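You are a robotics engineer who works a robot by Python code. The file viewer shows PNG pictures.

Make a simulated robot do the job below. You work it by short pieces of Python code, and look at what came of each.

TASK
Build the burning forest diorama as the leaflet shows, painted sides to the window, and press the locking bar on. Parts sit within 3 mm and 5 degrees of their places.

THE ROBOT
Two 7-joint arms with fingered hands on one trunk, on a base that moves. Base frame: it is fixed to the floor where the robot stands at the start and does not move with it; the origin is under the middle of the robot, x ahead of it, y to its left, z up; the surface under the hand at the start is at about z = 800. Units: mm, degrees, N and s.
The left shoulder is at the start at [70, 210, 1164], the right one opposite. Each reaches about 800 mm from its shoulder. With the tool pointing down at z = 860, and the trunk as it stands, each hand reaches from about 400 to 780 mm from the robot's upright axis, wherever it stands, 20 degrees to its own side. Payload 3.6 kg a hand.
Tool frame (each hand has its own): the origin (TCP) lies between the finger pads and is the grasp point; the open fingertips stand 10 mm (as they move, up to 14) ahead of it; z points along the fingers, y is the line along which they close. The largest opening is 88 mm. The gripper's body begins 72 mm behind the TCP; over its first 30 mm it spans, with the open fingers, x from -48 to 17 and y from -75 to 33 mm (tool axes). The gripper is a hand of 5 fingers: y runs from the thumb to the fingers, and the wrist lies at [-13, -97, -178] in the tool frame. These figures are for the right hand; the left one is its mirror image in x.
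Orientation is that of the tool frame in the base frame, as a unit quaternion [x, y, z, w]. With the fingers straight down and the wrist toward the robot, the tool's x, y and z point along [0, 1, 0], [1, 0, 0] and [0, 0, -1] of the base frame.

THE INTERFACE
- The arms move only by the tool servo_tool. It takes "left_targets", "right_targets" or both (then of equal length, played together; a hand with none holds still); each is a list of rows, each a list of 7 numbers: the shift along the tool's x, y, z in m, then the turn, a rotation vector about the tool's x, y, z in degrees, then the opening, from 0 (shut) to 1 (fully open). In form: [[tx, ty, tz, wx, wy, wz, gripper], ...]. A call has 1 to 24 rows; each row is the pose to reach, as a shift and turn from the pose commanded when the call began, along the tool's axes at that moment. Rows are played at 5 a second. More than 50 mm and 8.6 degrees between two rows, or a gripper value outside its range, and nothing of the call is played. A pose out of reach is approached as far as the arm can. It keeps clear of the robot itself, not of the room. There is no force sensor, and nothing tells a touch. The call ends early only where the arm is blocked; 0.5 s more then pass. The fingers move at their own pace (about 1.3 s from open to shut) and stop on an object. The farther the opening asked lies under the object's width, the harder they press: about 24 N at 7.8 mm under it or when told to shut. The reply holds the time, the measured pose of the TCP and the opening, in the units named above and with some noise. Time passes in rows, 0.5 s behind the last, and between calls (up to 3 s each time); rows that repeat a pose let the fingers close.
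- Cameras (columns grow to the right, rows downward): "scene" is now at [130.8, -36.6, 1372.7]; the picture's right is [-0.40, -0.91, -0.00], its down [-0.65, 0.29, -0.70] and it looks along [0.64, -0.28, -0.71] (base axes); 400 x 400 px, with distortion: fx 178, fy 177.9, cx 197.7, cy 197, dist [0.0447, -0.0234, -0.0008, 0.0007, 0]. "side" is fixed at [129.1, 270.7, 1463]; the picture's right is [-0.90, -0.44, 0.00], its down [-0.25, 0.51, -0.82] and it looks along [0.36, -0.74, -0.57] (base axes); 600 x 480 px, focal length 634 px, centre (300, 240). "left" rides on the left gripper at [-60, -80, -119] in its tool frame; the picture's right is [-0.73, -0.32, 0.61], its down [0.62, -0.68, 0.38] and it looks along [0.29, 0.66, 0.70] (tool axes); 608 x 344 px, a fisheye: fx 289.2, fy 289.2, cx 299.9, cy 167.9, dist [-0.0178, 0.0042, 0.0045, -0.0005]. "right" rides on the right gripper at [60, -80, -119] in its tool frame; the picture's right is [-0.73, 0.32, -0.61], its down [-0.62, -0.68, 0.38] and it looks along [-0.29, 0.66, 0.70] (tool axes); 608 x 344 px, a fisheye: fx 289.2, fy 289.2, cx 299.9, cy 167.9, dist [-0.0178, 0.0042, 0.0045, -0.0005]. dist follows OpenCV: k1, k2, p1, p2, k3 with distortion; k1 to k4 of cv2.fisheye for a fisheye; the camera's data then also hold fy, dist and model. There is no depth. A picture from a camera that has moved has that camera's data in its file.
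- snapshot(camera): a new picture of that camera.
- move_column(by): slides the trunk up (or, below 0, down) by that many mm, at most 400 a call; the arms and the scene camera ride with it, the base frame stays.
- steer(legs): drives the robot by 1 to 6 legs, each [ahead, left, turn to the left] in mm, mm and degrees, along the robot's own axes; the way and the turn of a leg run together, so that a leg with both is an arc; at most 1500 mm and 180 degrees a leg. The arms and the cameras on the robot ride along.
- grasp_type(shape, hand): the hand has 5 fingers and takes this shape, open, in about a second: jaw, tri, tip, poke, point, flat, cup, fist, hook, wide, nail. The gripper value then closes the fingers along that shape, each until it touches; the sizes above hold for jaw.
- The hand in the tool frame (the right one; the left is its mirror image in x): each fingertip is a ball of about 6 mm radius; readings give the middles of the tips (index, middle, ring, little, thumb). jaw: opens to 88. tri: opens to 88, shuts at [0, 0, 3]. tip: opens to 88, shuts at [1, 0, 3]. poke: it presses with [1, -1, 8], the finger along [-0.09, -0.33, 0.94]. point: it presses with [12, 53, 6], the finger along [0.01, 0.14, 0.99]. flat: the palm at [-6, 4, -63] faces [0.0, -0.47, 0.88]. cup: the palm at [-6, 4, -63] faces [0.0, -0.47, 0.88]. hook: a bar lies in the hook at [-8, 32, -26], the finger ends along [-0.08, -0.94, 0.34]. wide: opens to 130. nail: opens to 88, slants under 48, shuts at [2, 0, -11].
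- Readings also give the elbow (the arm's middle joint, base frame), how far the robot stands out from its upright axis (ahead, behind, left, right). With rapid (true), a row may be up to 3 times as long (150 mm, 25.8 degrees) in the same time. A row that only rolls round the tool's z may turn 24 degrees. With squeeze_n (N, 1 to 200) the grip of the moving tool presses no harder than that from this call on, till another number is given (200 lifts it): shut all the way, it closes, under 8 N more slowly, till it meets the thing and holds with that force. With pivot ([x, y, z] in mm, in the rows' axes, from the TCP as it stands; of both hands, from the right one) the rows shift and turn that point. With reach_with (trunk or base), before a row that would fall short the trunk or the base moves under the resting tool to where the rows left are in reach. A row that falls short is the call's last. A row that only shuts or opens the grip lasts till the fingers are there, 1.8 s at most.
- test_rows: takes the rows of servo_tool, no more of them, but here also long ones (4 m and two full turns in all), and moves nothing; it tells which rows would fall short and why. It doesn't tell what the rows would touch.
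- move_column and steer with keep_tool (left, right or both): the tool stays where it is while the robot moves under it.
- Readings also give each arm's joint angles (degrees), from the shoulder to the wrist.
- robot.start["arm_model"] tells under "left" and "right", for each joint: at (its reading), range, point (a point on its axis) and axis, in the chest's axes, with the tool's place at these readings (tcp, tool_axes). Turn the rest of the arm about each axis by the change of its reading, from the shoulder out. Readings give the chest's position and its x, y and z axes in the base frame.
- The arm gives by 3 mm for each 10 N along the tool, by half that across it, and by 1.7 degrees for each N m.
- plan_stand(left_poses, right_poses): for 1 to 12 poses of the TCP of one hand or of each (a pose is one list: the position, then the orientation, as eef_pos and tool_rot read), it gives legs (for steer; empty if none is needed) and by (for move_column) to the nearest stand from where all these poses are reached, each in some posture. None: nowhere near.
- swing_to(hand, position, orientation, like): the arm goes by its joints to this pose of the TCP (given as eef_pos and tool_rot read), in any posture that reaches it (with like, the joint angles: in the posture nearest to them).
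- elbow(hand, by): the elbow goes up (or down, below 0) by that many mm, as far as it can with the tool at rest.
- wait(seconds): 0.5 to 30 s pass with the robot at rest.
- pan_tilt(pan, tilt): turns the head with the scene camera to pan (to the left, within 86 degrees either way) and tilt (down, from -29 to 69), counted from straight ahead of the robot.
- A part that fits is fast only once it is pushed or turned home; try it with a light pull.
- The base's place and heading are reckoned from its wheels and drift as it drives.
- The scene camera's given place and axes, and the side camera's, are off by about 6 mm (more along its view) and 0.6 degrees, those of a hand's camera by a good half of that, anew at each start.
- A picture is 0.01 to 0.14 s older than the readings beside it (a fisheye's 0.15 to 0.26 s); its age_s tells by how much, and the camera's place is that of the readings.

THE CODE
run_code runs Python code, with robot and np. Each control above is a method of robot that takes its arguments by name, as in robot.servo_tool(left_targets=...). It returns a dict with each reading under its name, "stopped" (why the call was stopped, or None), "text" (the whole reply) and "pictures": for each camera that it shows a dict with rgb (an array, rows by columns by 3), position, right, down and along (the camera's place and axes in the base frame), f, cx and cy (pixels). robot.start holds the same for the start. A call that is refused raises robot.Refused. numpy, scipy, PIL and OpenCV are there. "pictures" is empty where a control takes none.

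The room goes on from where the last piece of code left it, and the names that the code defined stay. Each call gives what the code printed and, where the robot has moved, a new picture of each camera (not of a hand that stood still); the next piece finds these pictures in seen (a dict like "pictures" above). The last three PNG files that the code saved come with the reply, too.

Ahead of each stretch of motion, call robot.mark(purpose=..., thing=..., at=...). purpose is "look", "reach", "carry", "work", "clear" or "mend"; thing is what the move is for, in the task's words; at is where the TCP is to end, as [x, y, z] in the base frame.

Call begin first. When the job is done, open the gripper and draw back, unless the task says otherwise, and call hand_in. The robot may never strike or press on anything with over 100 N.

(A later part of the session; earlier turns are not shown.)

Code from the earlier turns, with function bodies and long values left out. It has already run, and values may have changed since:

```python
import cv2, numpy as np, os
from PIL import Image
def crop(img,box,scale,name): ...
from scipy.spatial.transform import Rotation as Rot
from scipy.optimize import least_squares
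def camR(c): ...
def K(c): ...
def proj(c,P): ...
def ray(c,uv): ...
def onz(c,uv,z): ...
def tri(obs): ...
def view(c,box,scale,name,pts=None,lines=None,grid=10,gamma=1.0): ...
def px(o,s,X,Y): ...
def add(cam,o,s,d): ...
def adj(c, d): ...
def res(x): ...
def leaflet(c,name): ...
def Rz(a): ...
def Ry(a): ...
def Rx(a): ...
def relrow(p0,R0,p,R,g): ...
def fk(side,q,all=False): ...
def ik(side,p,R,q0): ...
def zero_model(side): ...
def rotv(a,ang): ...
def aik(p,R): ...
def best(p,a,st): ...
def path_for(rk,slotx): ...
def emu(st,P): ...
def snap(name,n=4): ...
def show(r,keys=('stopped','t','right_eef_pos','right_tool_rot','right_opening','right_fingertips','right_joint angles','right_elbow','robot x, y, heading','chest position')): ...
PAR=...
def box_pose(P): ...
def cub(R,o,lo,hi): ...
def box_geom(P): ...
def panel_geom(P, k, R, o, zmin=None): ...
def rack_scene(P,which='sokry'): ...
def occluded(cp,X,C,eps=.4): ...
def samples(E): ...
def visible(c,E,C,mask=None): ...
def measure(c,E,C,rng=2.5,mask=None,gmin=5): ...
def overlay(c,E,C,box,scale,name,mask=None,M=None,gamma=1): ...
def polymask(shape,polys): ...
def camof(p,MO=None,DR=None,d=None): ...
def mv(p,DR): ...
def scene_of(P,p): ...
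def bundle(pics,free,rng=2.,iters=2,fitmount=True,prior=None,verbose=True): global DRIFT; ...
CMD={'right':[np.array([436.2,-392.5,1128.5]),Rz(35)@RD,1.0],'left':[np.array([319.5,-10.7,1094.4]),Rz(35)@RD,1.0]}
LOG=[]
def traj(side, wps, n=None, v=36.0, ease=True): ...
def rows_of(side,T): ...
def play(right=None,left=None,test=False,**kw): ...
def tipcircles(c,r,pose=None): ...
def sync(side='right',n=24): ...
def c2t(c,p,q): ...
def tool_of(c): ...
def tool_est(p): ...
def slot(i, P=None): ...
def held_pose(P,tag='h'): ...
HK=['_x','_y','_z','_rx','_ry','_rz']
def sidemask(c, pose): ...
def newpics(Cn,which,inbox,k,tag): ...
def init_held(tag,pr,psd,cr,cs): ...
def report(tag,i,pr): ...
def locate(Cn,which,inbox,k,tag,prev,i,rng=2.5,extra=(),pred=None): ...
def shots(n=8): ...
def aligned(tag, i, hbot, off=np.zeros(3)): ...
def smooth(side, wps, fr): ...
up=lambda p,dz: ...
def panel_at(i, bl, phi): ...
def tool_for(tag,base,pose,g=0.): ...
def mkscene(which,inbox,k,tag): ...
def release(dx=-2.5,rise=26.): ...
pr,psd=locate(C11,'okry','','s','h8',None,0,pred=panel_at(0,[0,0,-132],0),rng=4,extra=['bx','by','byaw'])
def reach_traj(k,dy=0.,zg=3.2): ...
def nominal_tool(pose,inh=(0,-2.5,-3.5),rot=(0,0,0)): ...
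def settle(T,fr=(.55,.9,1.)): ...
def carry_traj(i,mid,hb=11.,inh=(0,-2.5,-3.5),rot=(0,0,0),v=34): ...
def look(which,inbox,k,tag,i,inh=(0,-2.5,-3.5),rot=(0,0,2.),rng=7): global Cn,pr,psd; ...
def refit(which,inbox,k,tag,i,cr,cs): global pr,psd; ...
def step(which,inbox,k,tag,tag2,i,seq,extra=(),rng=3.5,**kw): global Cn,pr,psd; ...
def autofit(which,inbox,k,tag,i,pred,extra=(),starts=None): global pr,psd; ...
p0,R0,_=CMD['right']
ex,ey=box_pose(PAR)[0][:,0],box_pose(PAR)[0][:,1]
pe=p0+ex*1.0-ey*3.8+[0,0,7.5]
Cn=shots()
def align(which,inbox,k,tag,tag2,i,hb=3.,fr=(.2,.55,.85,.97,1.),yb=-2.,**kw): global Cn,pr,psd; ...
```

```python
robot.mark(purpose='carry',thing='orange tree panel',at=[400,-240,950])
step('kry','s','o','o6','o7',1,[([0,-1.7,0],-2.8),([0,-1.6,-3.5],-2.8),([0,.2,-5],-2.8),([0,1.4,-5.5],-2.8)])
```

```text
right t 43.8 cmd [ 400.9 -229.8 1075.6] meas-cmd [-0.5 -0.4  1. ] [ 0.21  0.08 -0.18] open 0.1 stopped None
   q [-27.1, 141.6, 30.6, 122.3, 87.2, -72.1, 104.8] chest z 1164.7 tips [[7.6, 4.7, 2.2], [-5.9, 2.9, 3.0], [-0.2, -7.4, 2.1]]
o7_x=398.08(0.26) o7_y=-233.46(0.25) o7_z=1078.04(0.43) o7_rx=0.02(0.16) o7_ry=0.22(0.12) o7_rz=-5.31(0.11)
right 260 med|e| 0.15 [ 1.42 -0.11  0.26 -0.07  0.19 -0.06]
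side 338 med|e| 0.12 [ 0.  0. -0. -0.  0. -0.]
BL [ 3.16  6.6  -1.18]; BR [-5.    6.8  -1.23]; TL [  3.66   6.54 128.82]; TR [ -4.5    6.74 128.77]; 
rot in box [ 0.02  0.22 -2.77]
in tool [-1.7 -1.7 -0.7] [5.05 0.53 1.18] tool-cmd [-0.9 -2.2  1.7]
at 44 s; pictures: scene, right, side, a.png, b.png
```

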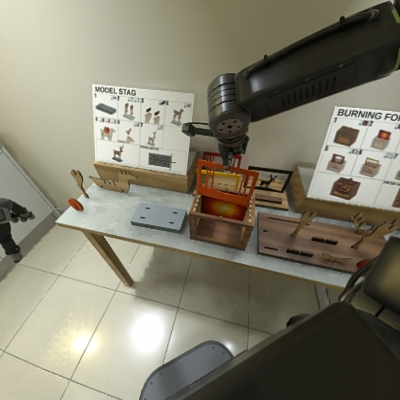

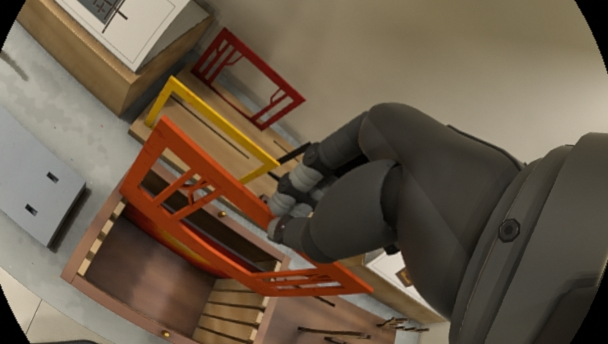

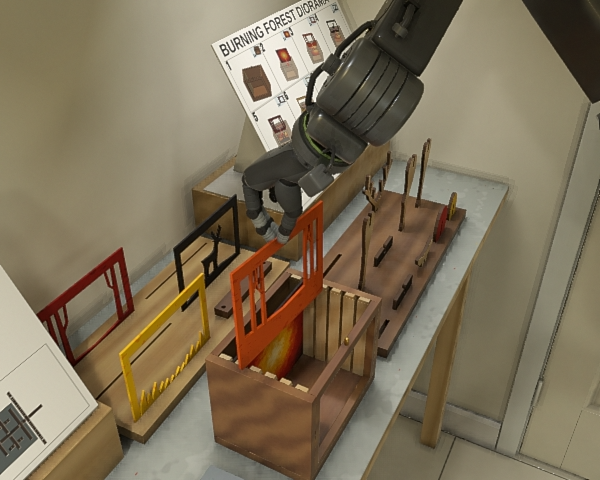

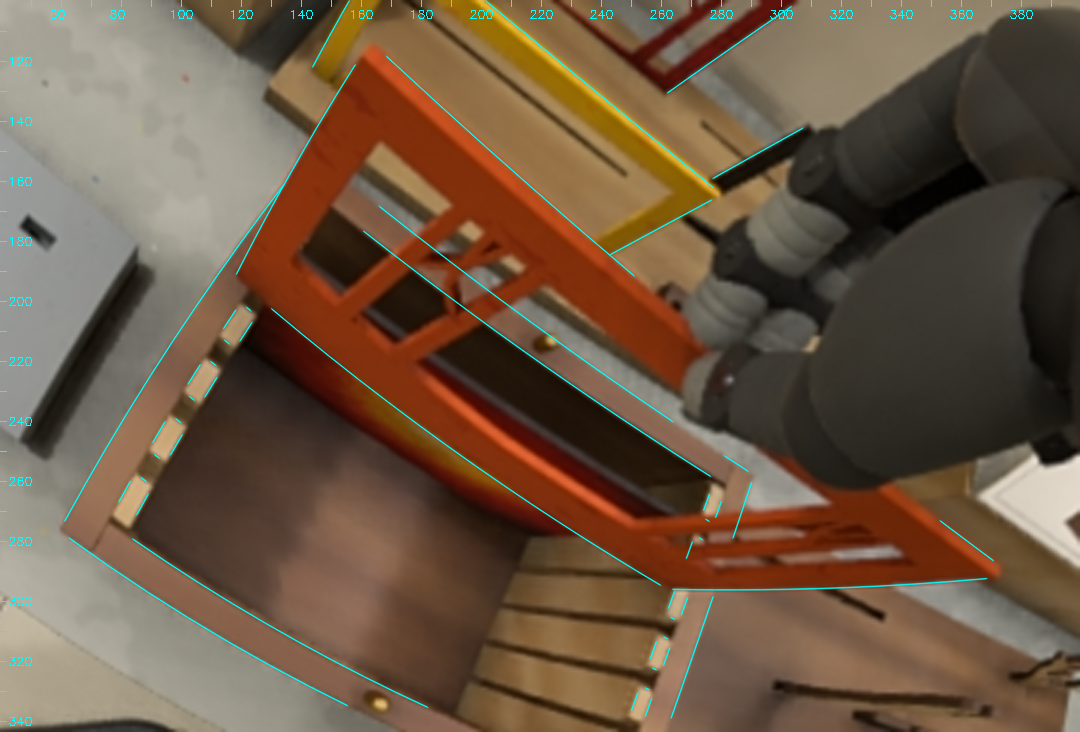

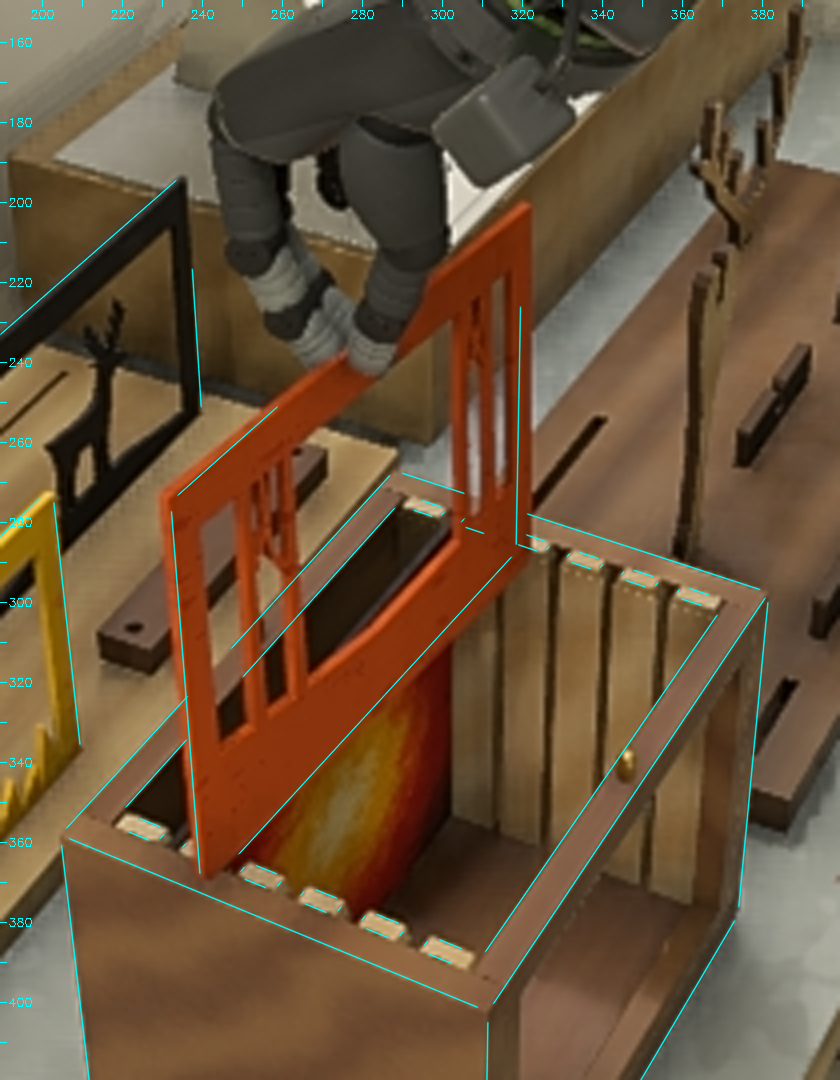

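```python
robot.mark(purpose='mend',thing='orange tree panel',at=[391,-240,1075])
base=(CMD['right'][0]+[0,-1,.5],CMD['right'][1].copy())
# expected free pose in the hand: part of the roll springs back, yaw in the middle of its range
sv={k:PAR['o7'+k] for k in HK}
PAR['o7_rx']-=1.0; PAR['o7_rz']-=1.5
pred=panel_at(1,[-9.5,0,3.5],0); pe=tool_for('o7',base,pred)
p0,R0,_=CMD['right']
T=[(up(p0,4.5),R0,0.)]; CM=list(CMD['right']); CMD['right']=[up(p0,4.5),R0,0.]; T+=smooth('right',[pe],(.45,.88,1.)); CMD['right']=CM
print(np.round([t[0] for t in T],1))
play(T); Cn=shots()
autofit('kry','s','o','o8',1,pred,starts=[(0,0),(-3,0),(3,0),(-7,0),(7,0),(-11,0),(0,2),(0,-2)])
```

```text
[[ 400.9 -229.8 1080.1]
 [ 396.6 -232.9 1080.4]
 [ 392.5 -235.9 1080.8]
 [ 391.4 -236.8 1080.8]]
right t 45.0 cmd [ 391.4 -236.8 1080.8] meas-cmd [ 0.3 -0.5  0.3] [-0.3   0.05 -0.06] open 0.1 stopped None
   q [-24.1, 138.7, 29.9, 125.7, 85.6, -71.1, 102.0] chest z 1164.7 tips [[6.6, 6.0, 3.1], [-5.9, 2.9, 3.0], [1.4, -7.4, 2.6]]
o8_x=390.02(0.22) o8_y=-238.87(0.26) o8_z=1083.14(0.32) o8_rx=-2.51(0.15) o8_ry=-0.83(0.11) o8_rz=-10.17(0.09)
right 285 med|e| 0.17 [ 0.69 -0.89  0.35 -0.09  0.15  0.17]
side 356 med|e| 0.12 [ 0.  0. -0. -0.  0. -0.]
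BL [ 4.11 -5.85  0.34]; BR [-18.37  -4.18   7.71]; TL [3.010e+00 4.000e-02 1.302e+02]; TR [-19.47   1.71 137.57]; 
rot in box [-2.56 -0.66 -7.65]
in tool [-1.4 -2.4 -1.4] [ 1.85  0.3  -7.77] tool-cmd [ 1.1 -0.9  0.8]
at 45 s; pictures: scene, right, side, a.png, b.png
```

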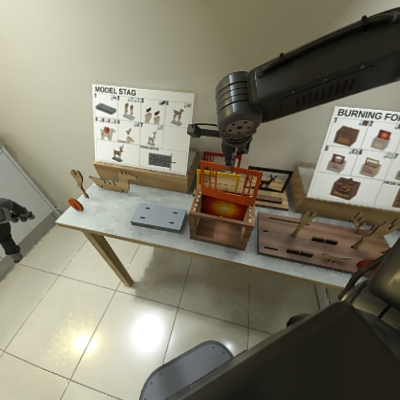

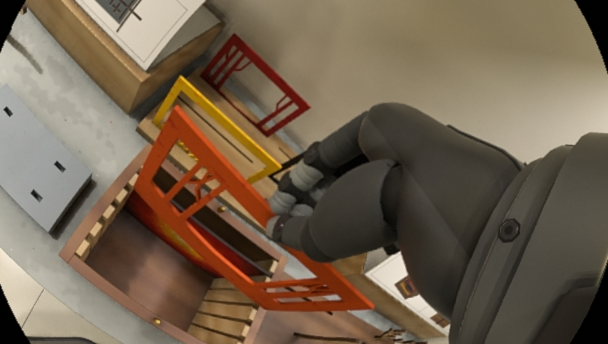

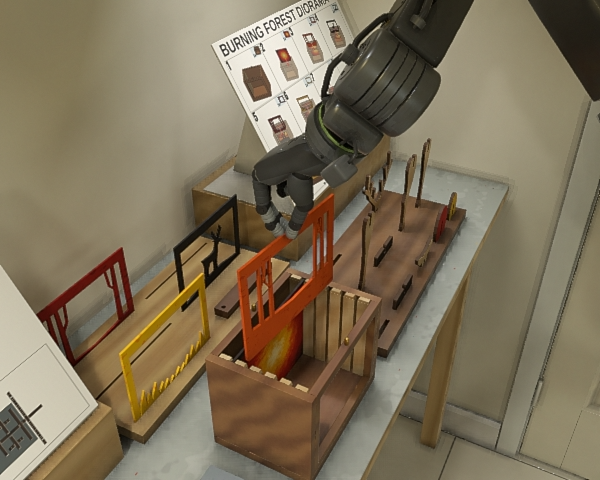

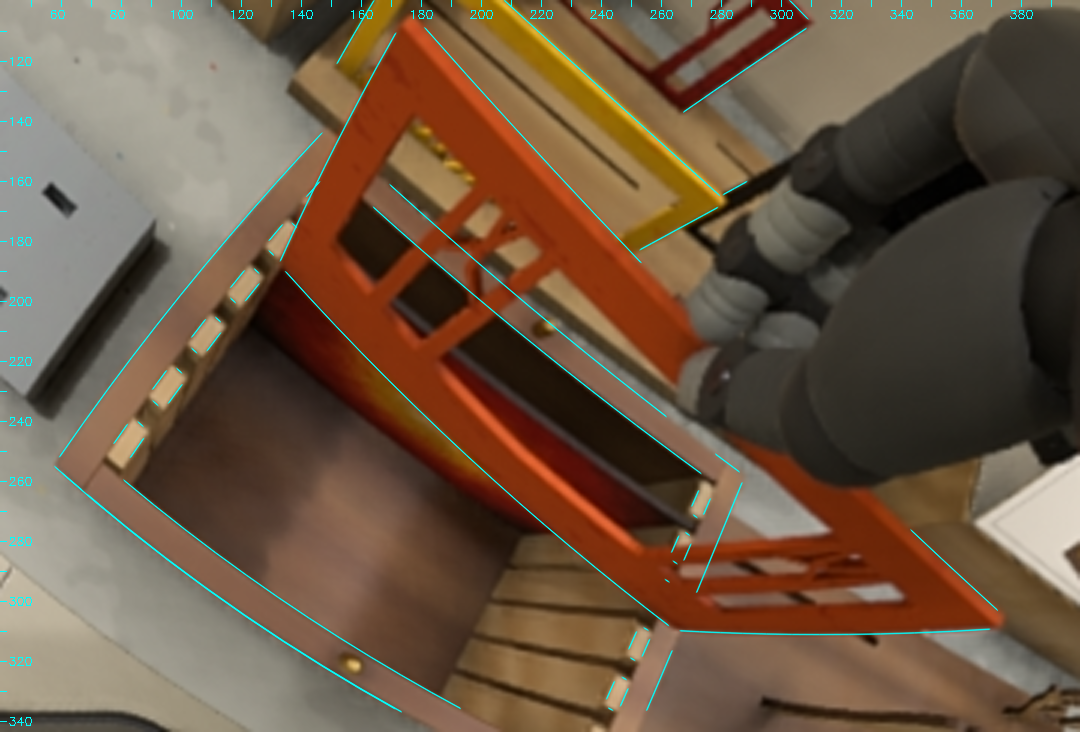

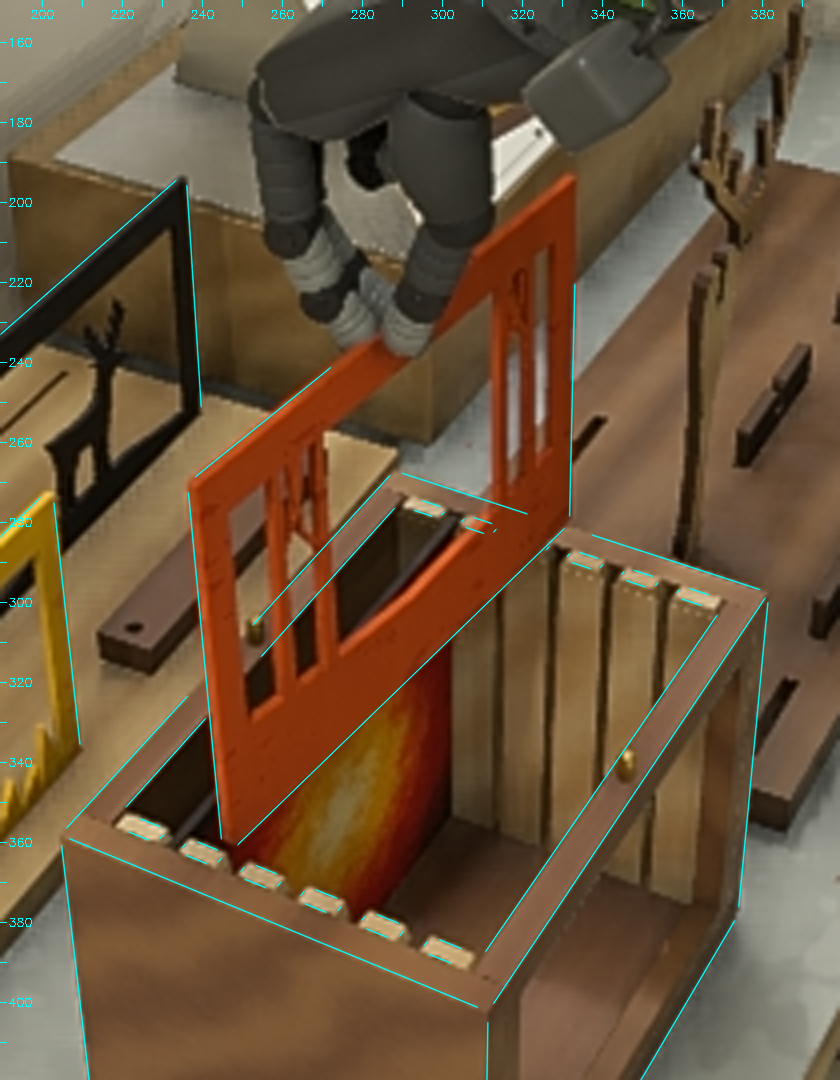

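```python
base=(CMD['right'][0].copy(),CMD['right'][1].copy())
PAR['o8_rz']+=5.
pred=panel_at(1,[0,0,4.],0); pe=tool_for('o8',base,pred)
p0,R0,_=CMD['right']
T=smooth('right',[pe],(.4,.85,1.)); T[0]=(up(T[0][0],1.5),T[0][1],0.)
play(T)
r=play([T[-1]]*3,squeeze_n=5); Cn=shots()
ST=[(0,0),(-3,0),(3,0),(-7,0),(7,0),(0,2),(0,-2)]
autofit('kry','s','o','o9',1,pred,starts=ST)
view(Cn['right'],(240,160,340,270),9,'c.png')
```

```text
right t 46.0 cmd [ 399.4 -237.8 1081. ] meas-cmd [-0.7  0.6 -0.8] [-0.18  0.   -0.21] open 0.8 stopped None
   q [-23.4, 135.4, 29.1, 125.5, 83.9, -68.5, 99.2] chest z 1164.7 tips [[7.8, 6.9, 3.2], [-9.8, -0.4, 0.8], [2.3, -5.2, 2.1]]
right t 47.2 cmd [ 399.4 -237.8 1081. ] meas-cmd [-0.8  0.8 -0.7] [-0.18  0.   -0.21] open 0.0 stopped None
   q [-23.4, 135.4, 29.1, 125.5, 83.9, -68.5, 99.2] chest z 1164.7 tips [[6.3, 6.6, 3.0], [-8.6, -1.9, 0.2], [0.6, -0.3, -0.2]]
o9_x=392.83(0.43) o9_y=-236.95(0.40) o9_z=1091.44(0.62) o9_rx=-0.71(0.28) o9_ry=-2.86(0.19) o9_rz=-11.17(0.19)
right 223 med|e| 0.19 [ 0.74 -0.23 -0.86 -0.12  0.13  0.03]
side 334 med|e| 0.14 [ 0.  0. -0. -0.  0. -0.]
BL [13.36 -0.62 11.32]; BR [-12.06   1.32  13.41]; TL [  7.2    1.94 141.15]; TR [-18.22   3.89 143.23]; 
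rot in box [-0.92 -2.8  -8.66]
in tool [  0.3  -6.  -10.8] [  0.82  -2.68 -11.51] tool-cmd [-0.7  0.3 -0.4]
at 47 s; pictures: scene, right, side, a.png, b.png, c.png
```

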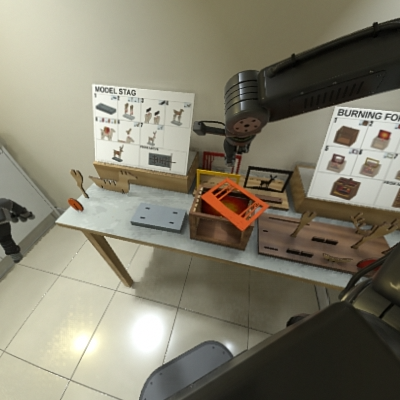

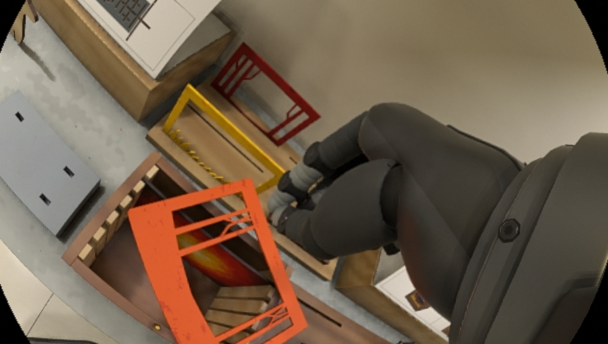

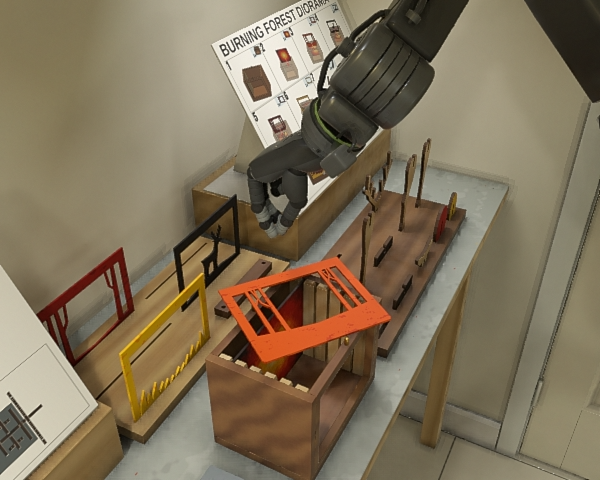

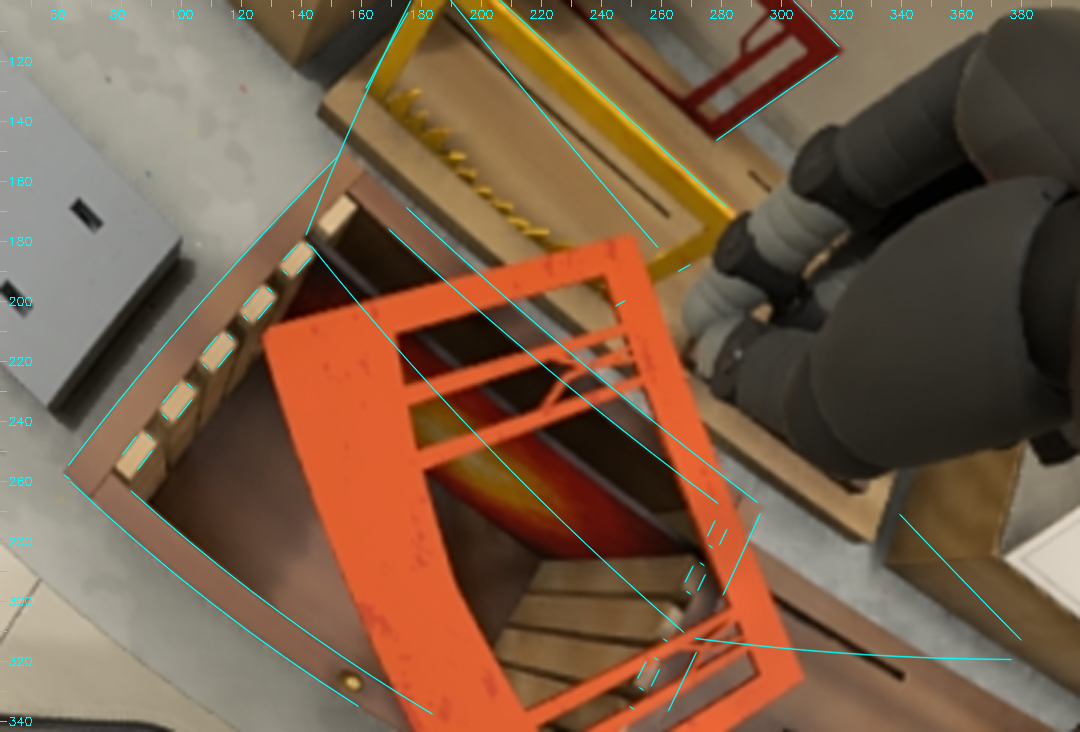

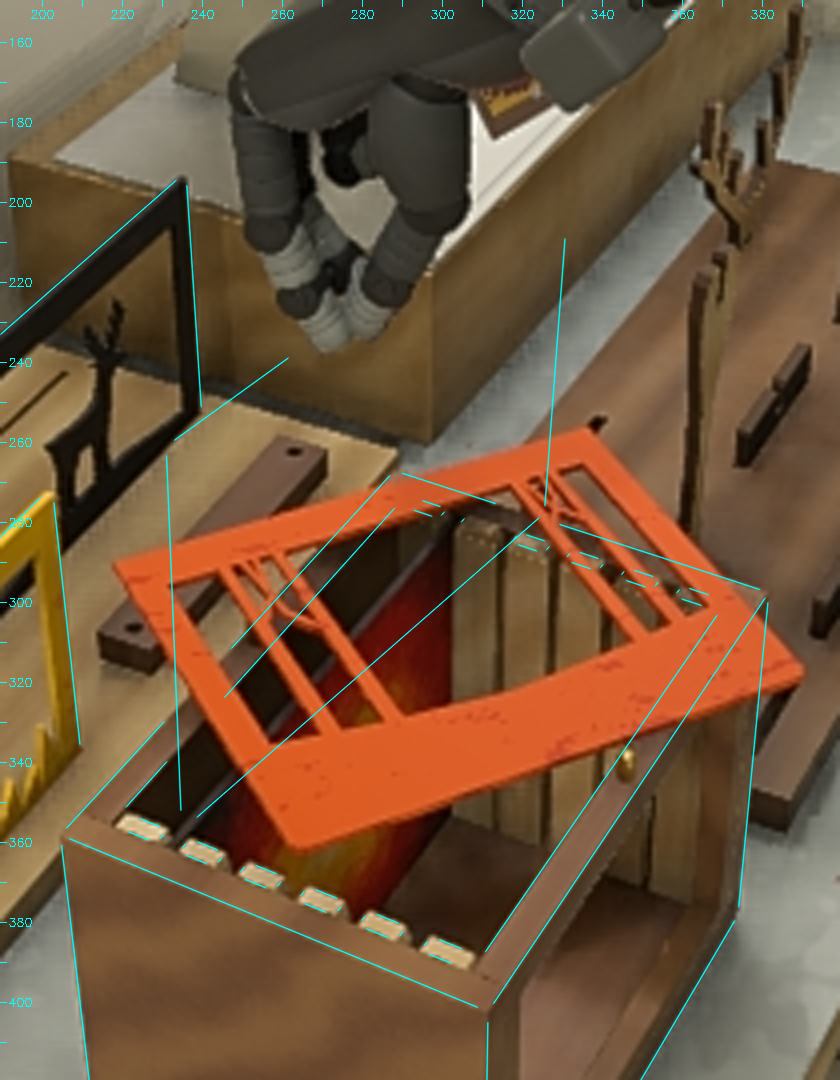

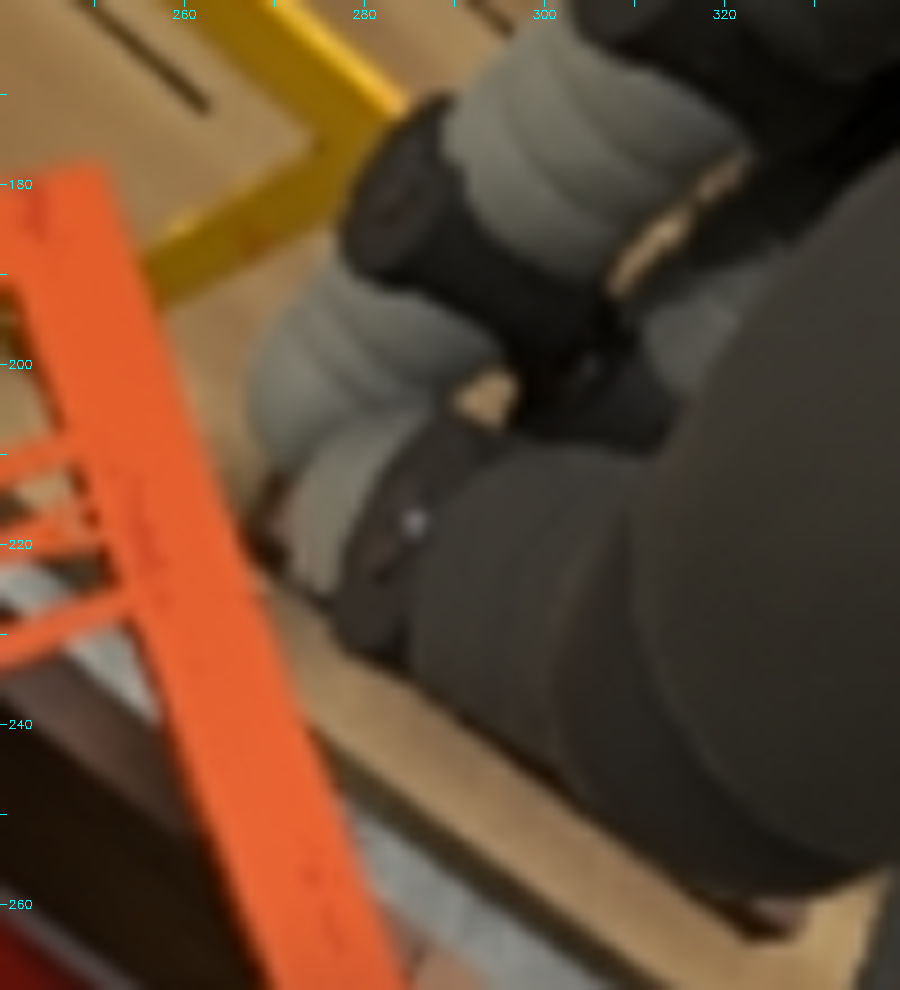

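```python
robot.mark(purpose='mend',thing='orange tree panel',at=[float(a) for a in CMD['right'][0]])
r=robot.wait(seconds=1.0); print(r['t'],r['right_fingertips'])
Cn=shots(); Cs=snap('scene',6)
view(Cn['right'],(0,60,400,344),3,'a.png'); view(Cn['side'],(150,200,450,480),4,'b.png'); view(Cs,(160,130,310,280),7,'c.png')
```

```text
48.2 [[6.3, 6.6, 3.0], [-8.6, -1.9, 0.2], [-20.3, -2.6, -54.3], [-31.1, -5.2, -58.6], [1.3, -0.3, 1.4]]
at 48 s; pictures: scene, side, a.png, b.png, c.png
```

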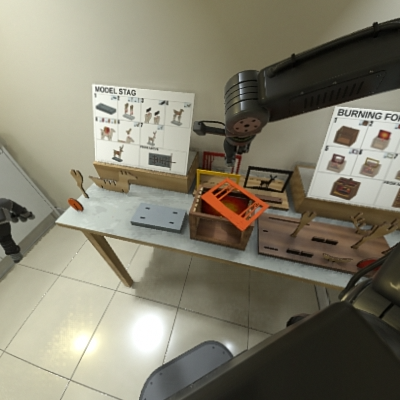

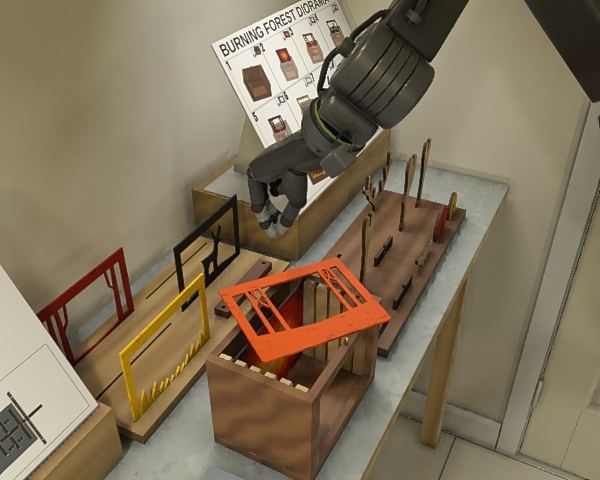

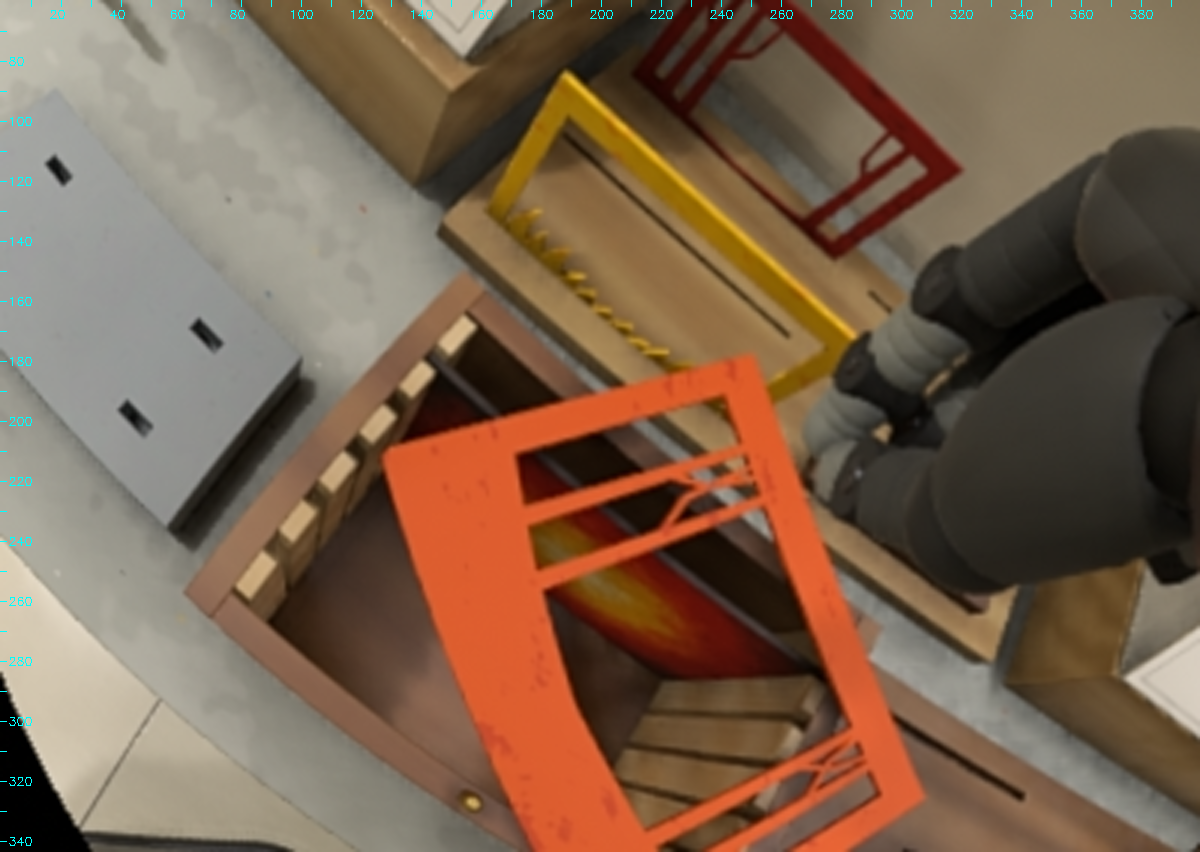

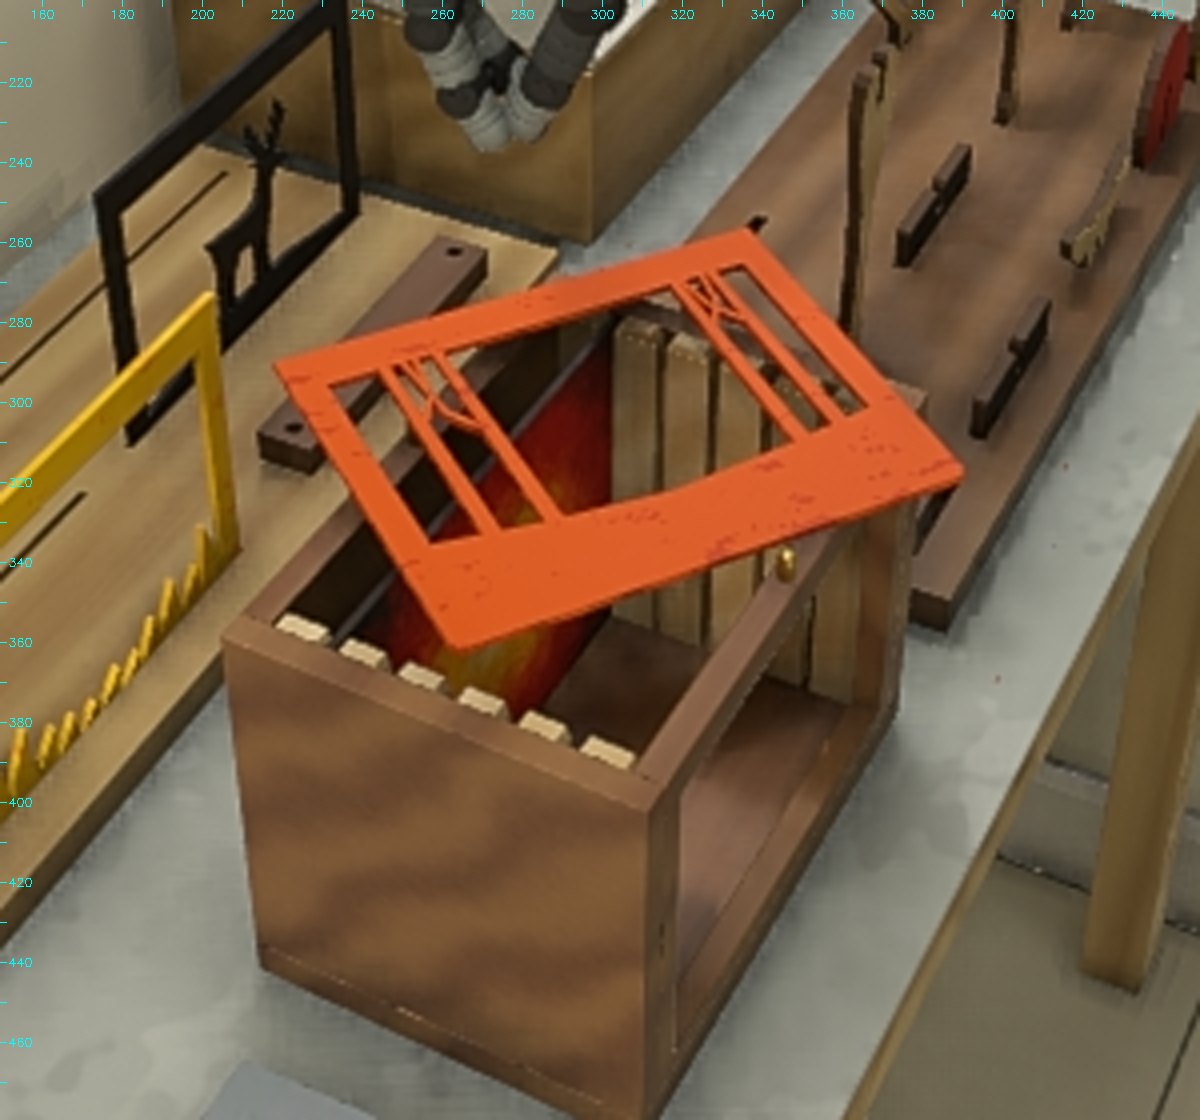

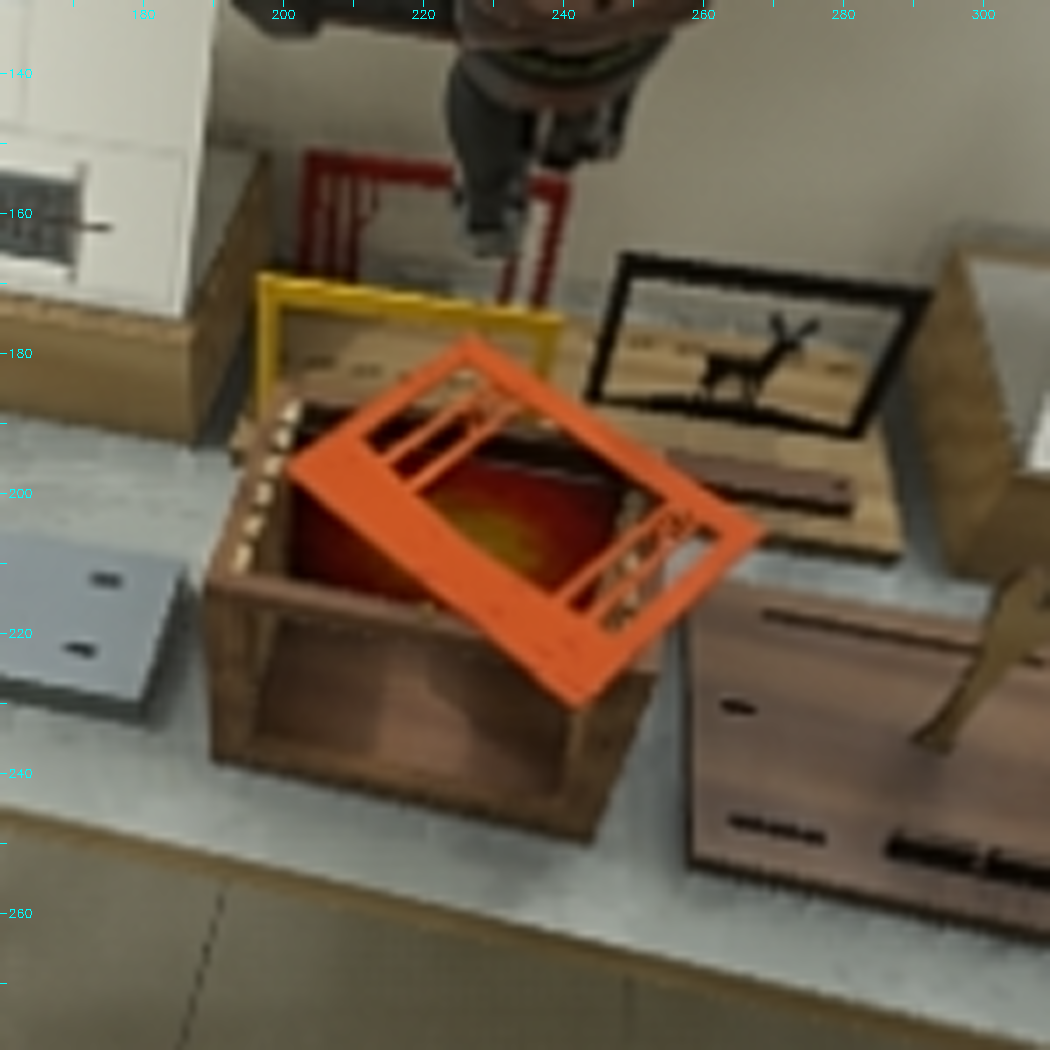

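```python
def mkflat(which,inbox,k,tag,R0):
    def sc(P):
        E,C=mkscene(which,inbox,None,None)(P)
        e,c=panel_geom(P,k,*flat_pose(P,tag,R0)); return E+e,C+c
    return sc
def flat_pose(P,tag,R0): return Rot.from_rotvec(np.radians([P[tag+'_rx'],P[tag+'_ry'],P[tag+'_rz']])).as_matrix()@R0,np.array([P[tag+'_x'],P[tag+'_y'],P[tag+'_z']])
pr,psd=newpics(Cn,'kry','s',None,None)
R0f=Rz(-35)@Ry(88); W=PAR['W']/2
cn={'TL':[-1.5,W,0],'TR':[-1.5,-W,0],'BL':[-1.5,W,-PAR['PH']],'BR':[-1.5,-W,-PAR['PH']]}
cs={n:px((150,200),4,*v) for n,v in dict(TL=(273,365),TR=(748,228),BR=(964,470),BL=(463,647)).items()}
cr={n:px((0,60),3,*v) for n,v in dict(TL=(752,355),TR=(926,797),BL=(383,449)).items()}
FK=['f1'+k for k in HK]
def f(x):
    R,o=flat_pose(dict(zip(FK,x)),'f1',R0f)
    return np.concatenate([proj(camof(p),o+R@np.array(cn[n]))[0]-uv for p,d in((pr,cr),(psd,cs)) for n,uv in d.items()])
s=least_squares(f,[440,-310,960,0,0,0]); print(np.round(s.x,1),np.round(s.fun,1)); PAR.update(zip(FK,s.x))
pr['scene']=psd['scene']=mkflat('kry','s','o','f1',R0f)
bundle([pr,psd],FK+['bx','by','byaw'],2.5,2,fitmount=False,verbose=False); bundle([pr,psd],FK+['bx','by','byaw','PH'],1.5,2,fitmount=False)
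Rf,of=flat_pose(PAR,'f1',R0f); print(np.round(Rf,3),of)
Rb_,ob=box_pose(PAR)
for n,q in cn.items(): q=np.array(q,float); q[0]=0; print(n,np.round(of+Rf@q,1),np.round(Rb_.T@(of+Rf@q-ob),1))
E,C=pr['scene'](PAR); overlay(camof(pr),E,C,(40,100,400,344),3,'a.png',pr['mask']); overlay(camof(psd),E,C,(190,220,400,420),4,'b.png',psd['mask'])
# plan view
def ortho(c,z,box=(250,750,-560,-60),s=2,name='c.png',R=None):
    xs=np.arange(box[1],box[0],-1/s); ys=np.arange(box[3],box[2],-1/s); X,Y=np.meshgrid(xs,ys,indexing='ij')
    uv=proj(c,np.stack([X.ravel(),Y.ravel(),np.full(X.size,z)],1)).reshape(*X.shape,2).astype(np.float32)
    im=cv2.remap(c['rgb'],uv[...,0],uv[...,1],cv2.INTER_CUBIC)
    for x in range(box[0],box[1]+1,50): cv2.putText(im,str(x),(0,int((box[1]-x)*s)),0,.4,(0,255,255),1); cv2.line(im,(0,int((box[1]-x)*s)),(8,int((box[1]-x)*s)),(0,255,255))
    for y in range(box[2],box[3]+1,50): cv2.putText(im,str(y),(int((box[3]-y)*s),20),0,.4,(0,255,255),1); cv2.line(im,(int((box[3]-y)*s),0),(int((box[3]-y)*s),8),(0,255,255))
    Image.fromarray(im).save(name); return im
_=ortho(camof(psd),956,(250,550,-450,-100),3)
```

```text
[ 439.4 -307.3  958.7    2.    -1.2   -1. ] [ 1.2 -0.   0.5  0.3 -0.8  0.7  0.   0.5 -1.1  0.9  1.  -0.2 -1.4 -0. ]
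f1_x=438.62(0.40) f1_y=-306.98(0.41) f1_z=960.90(0.53) f1_rx=1.49(0.20) f1_ry=-1.97(0.32) f1_rz=-1.16(0.15) bx=379.31(0.08) by=-239.31(0.12) byaw=-2.55(0.05) PH=128.49(0.56)
right 245 med|e| 0.17 [ 0.84 -0.28 -0.84 -0.12  0.13  0.03]
side 353 med|e| 0.12 [ 0.  0. -0. -0.  0. -0.]
[[ 0.063  0.589  0.805]
 [ 0.005  0.807 -0.591]
 [-0.998  0.041  0.048]] [ 438.62255741 -306.97867984  960.9013364 ]
TL [ 488.3 -239.   964.4] [108.8   5.2  15.1]
TR [ 389.  -375.   957.4] [  15.7 -135.1    8.2]
BL [ 383.6 -162.2  958.2] [ 0.8 77.2  8.9]
BR [ 284.3 -298.2  951.2] [-92.3 -63.    2. ]
at 48 s; pictures: a.png, b.png, c.png
```

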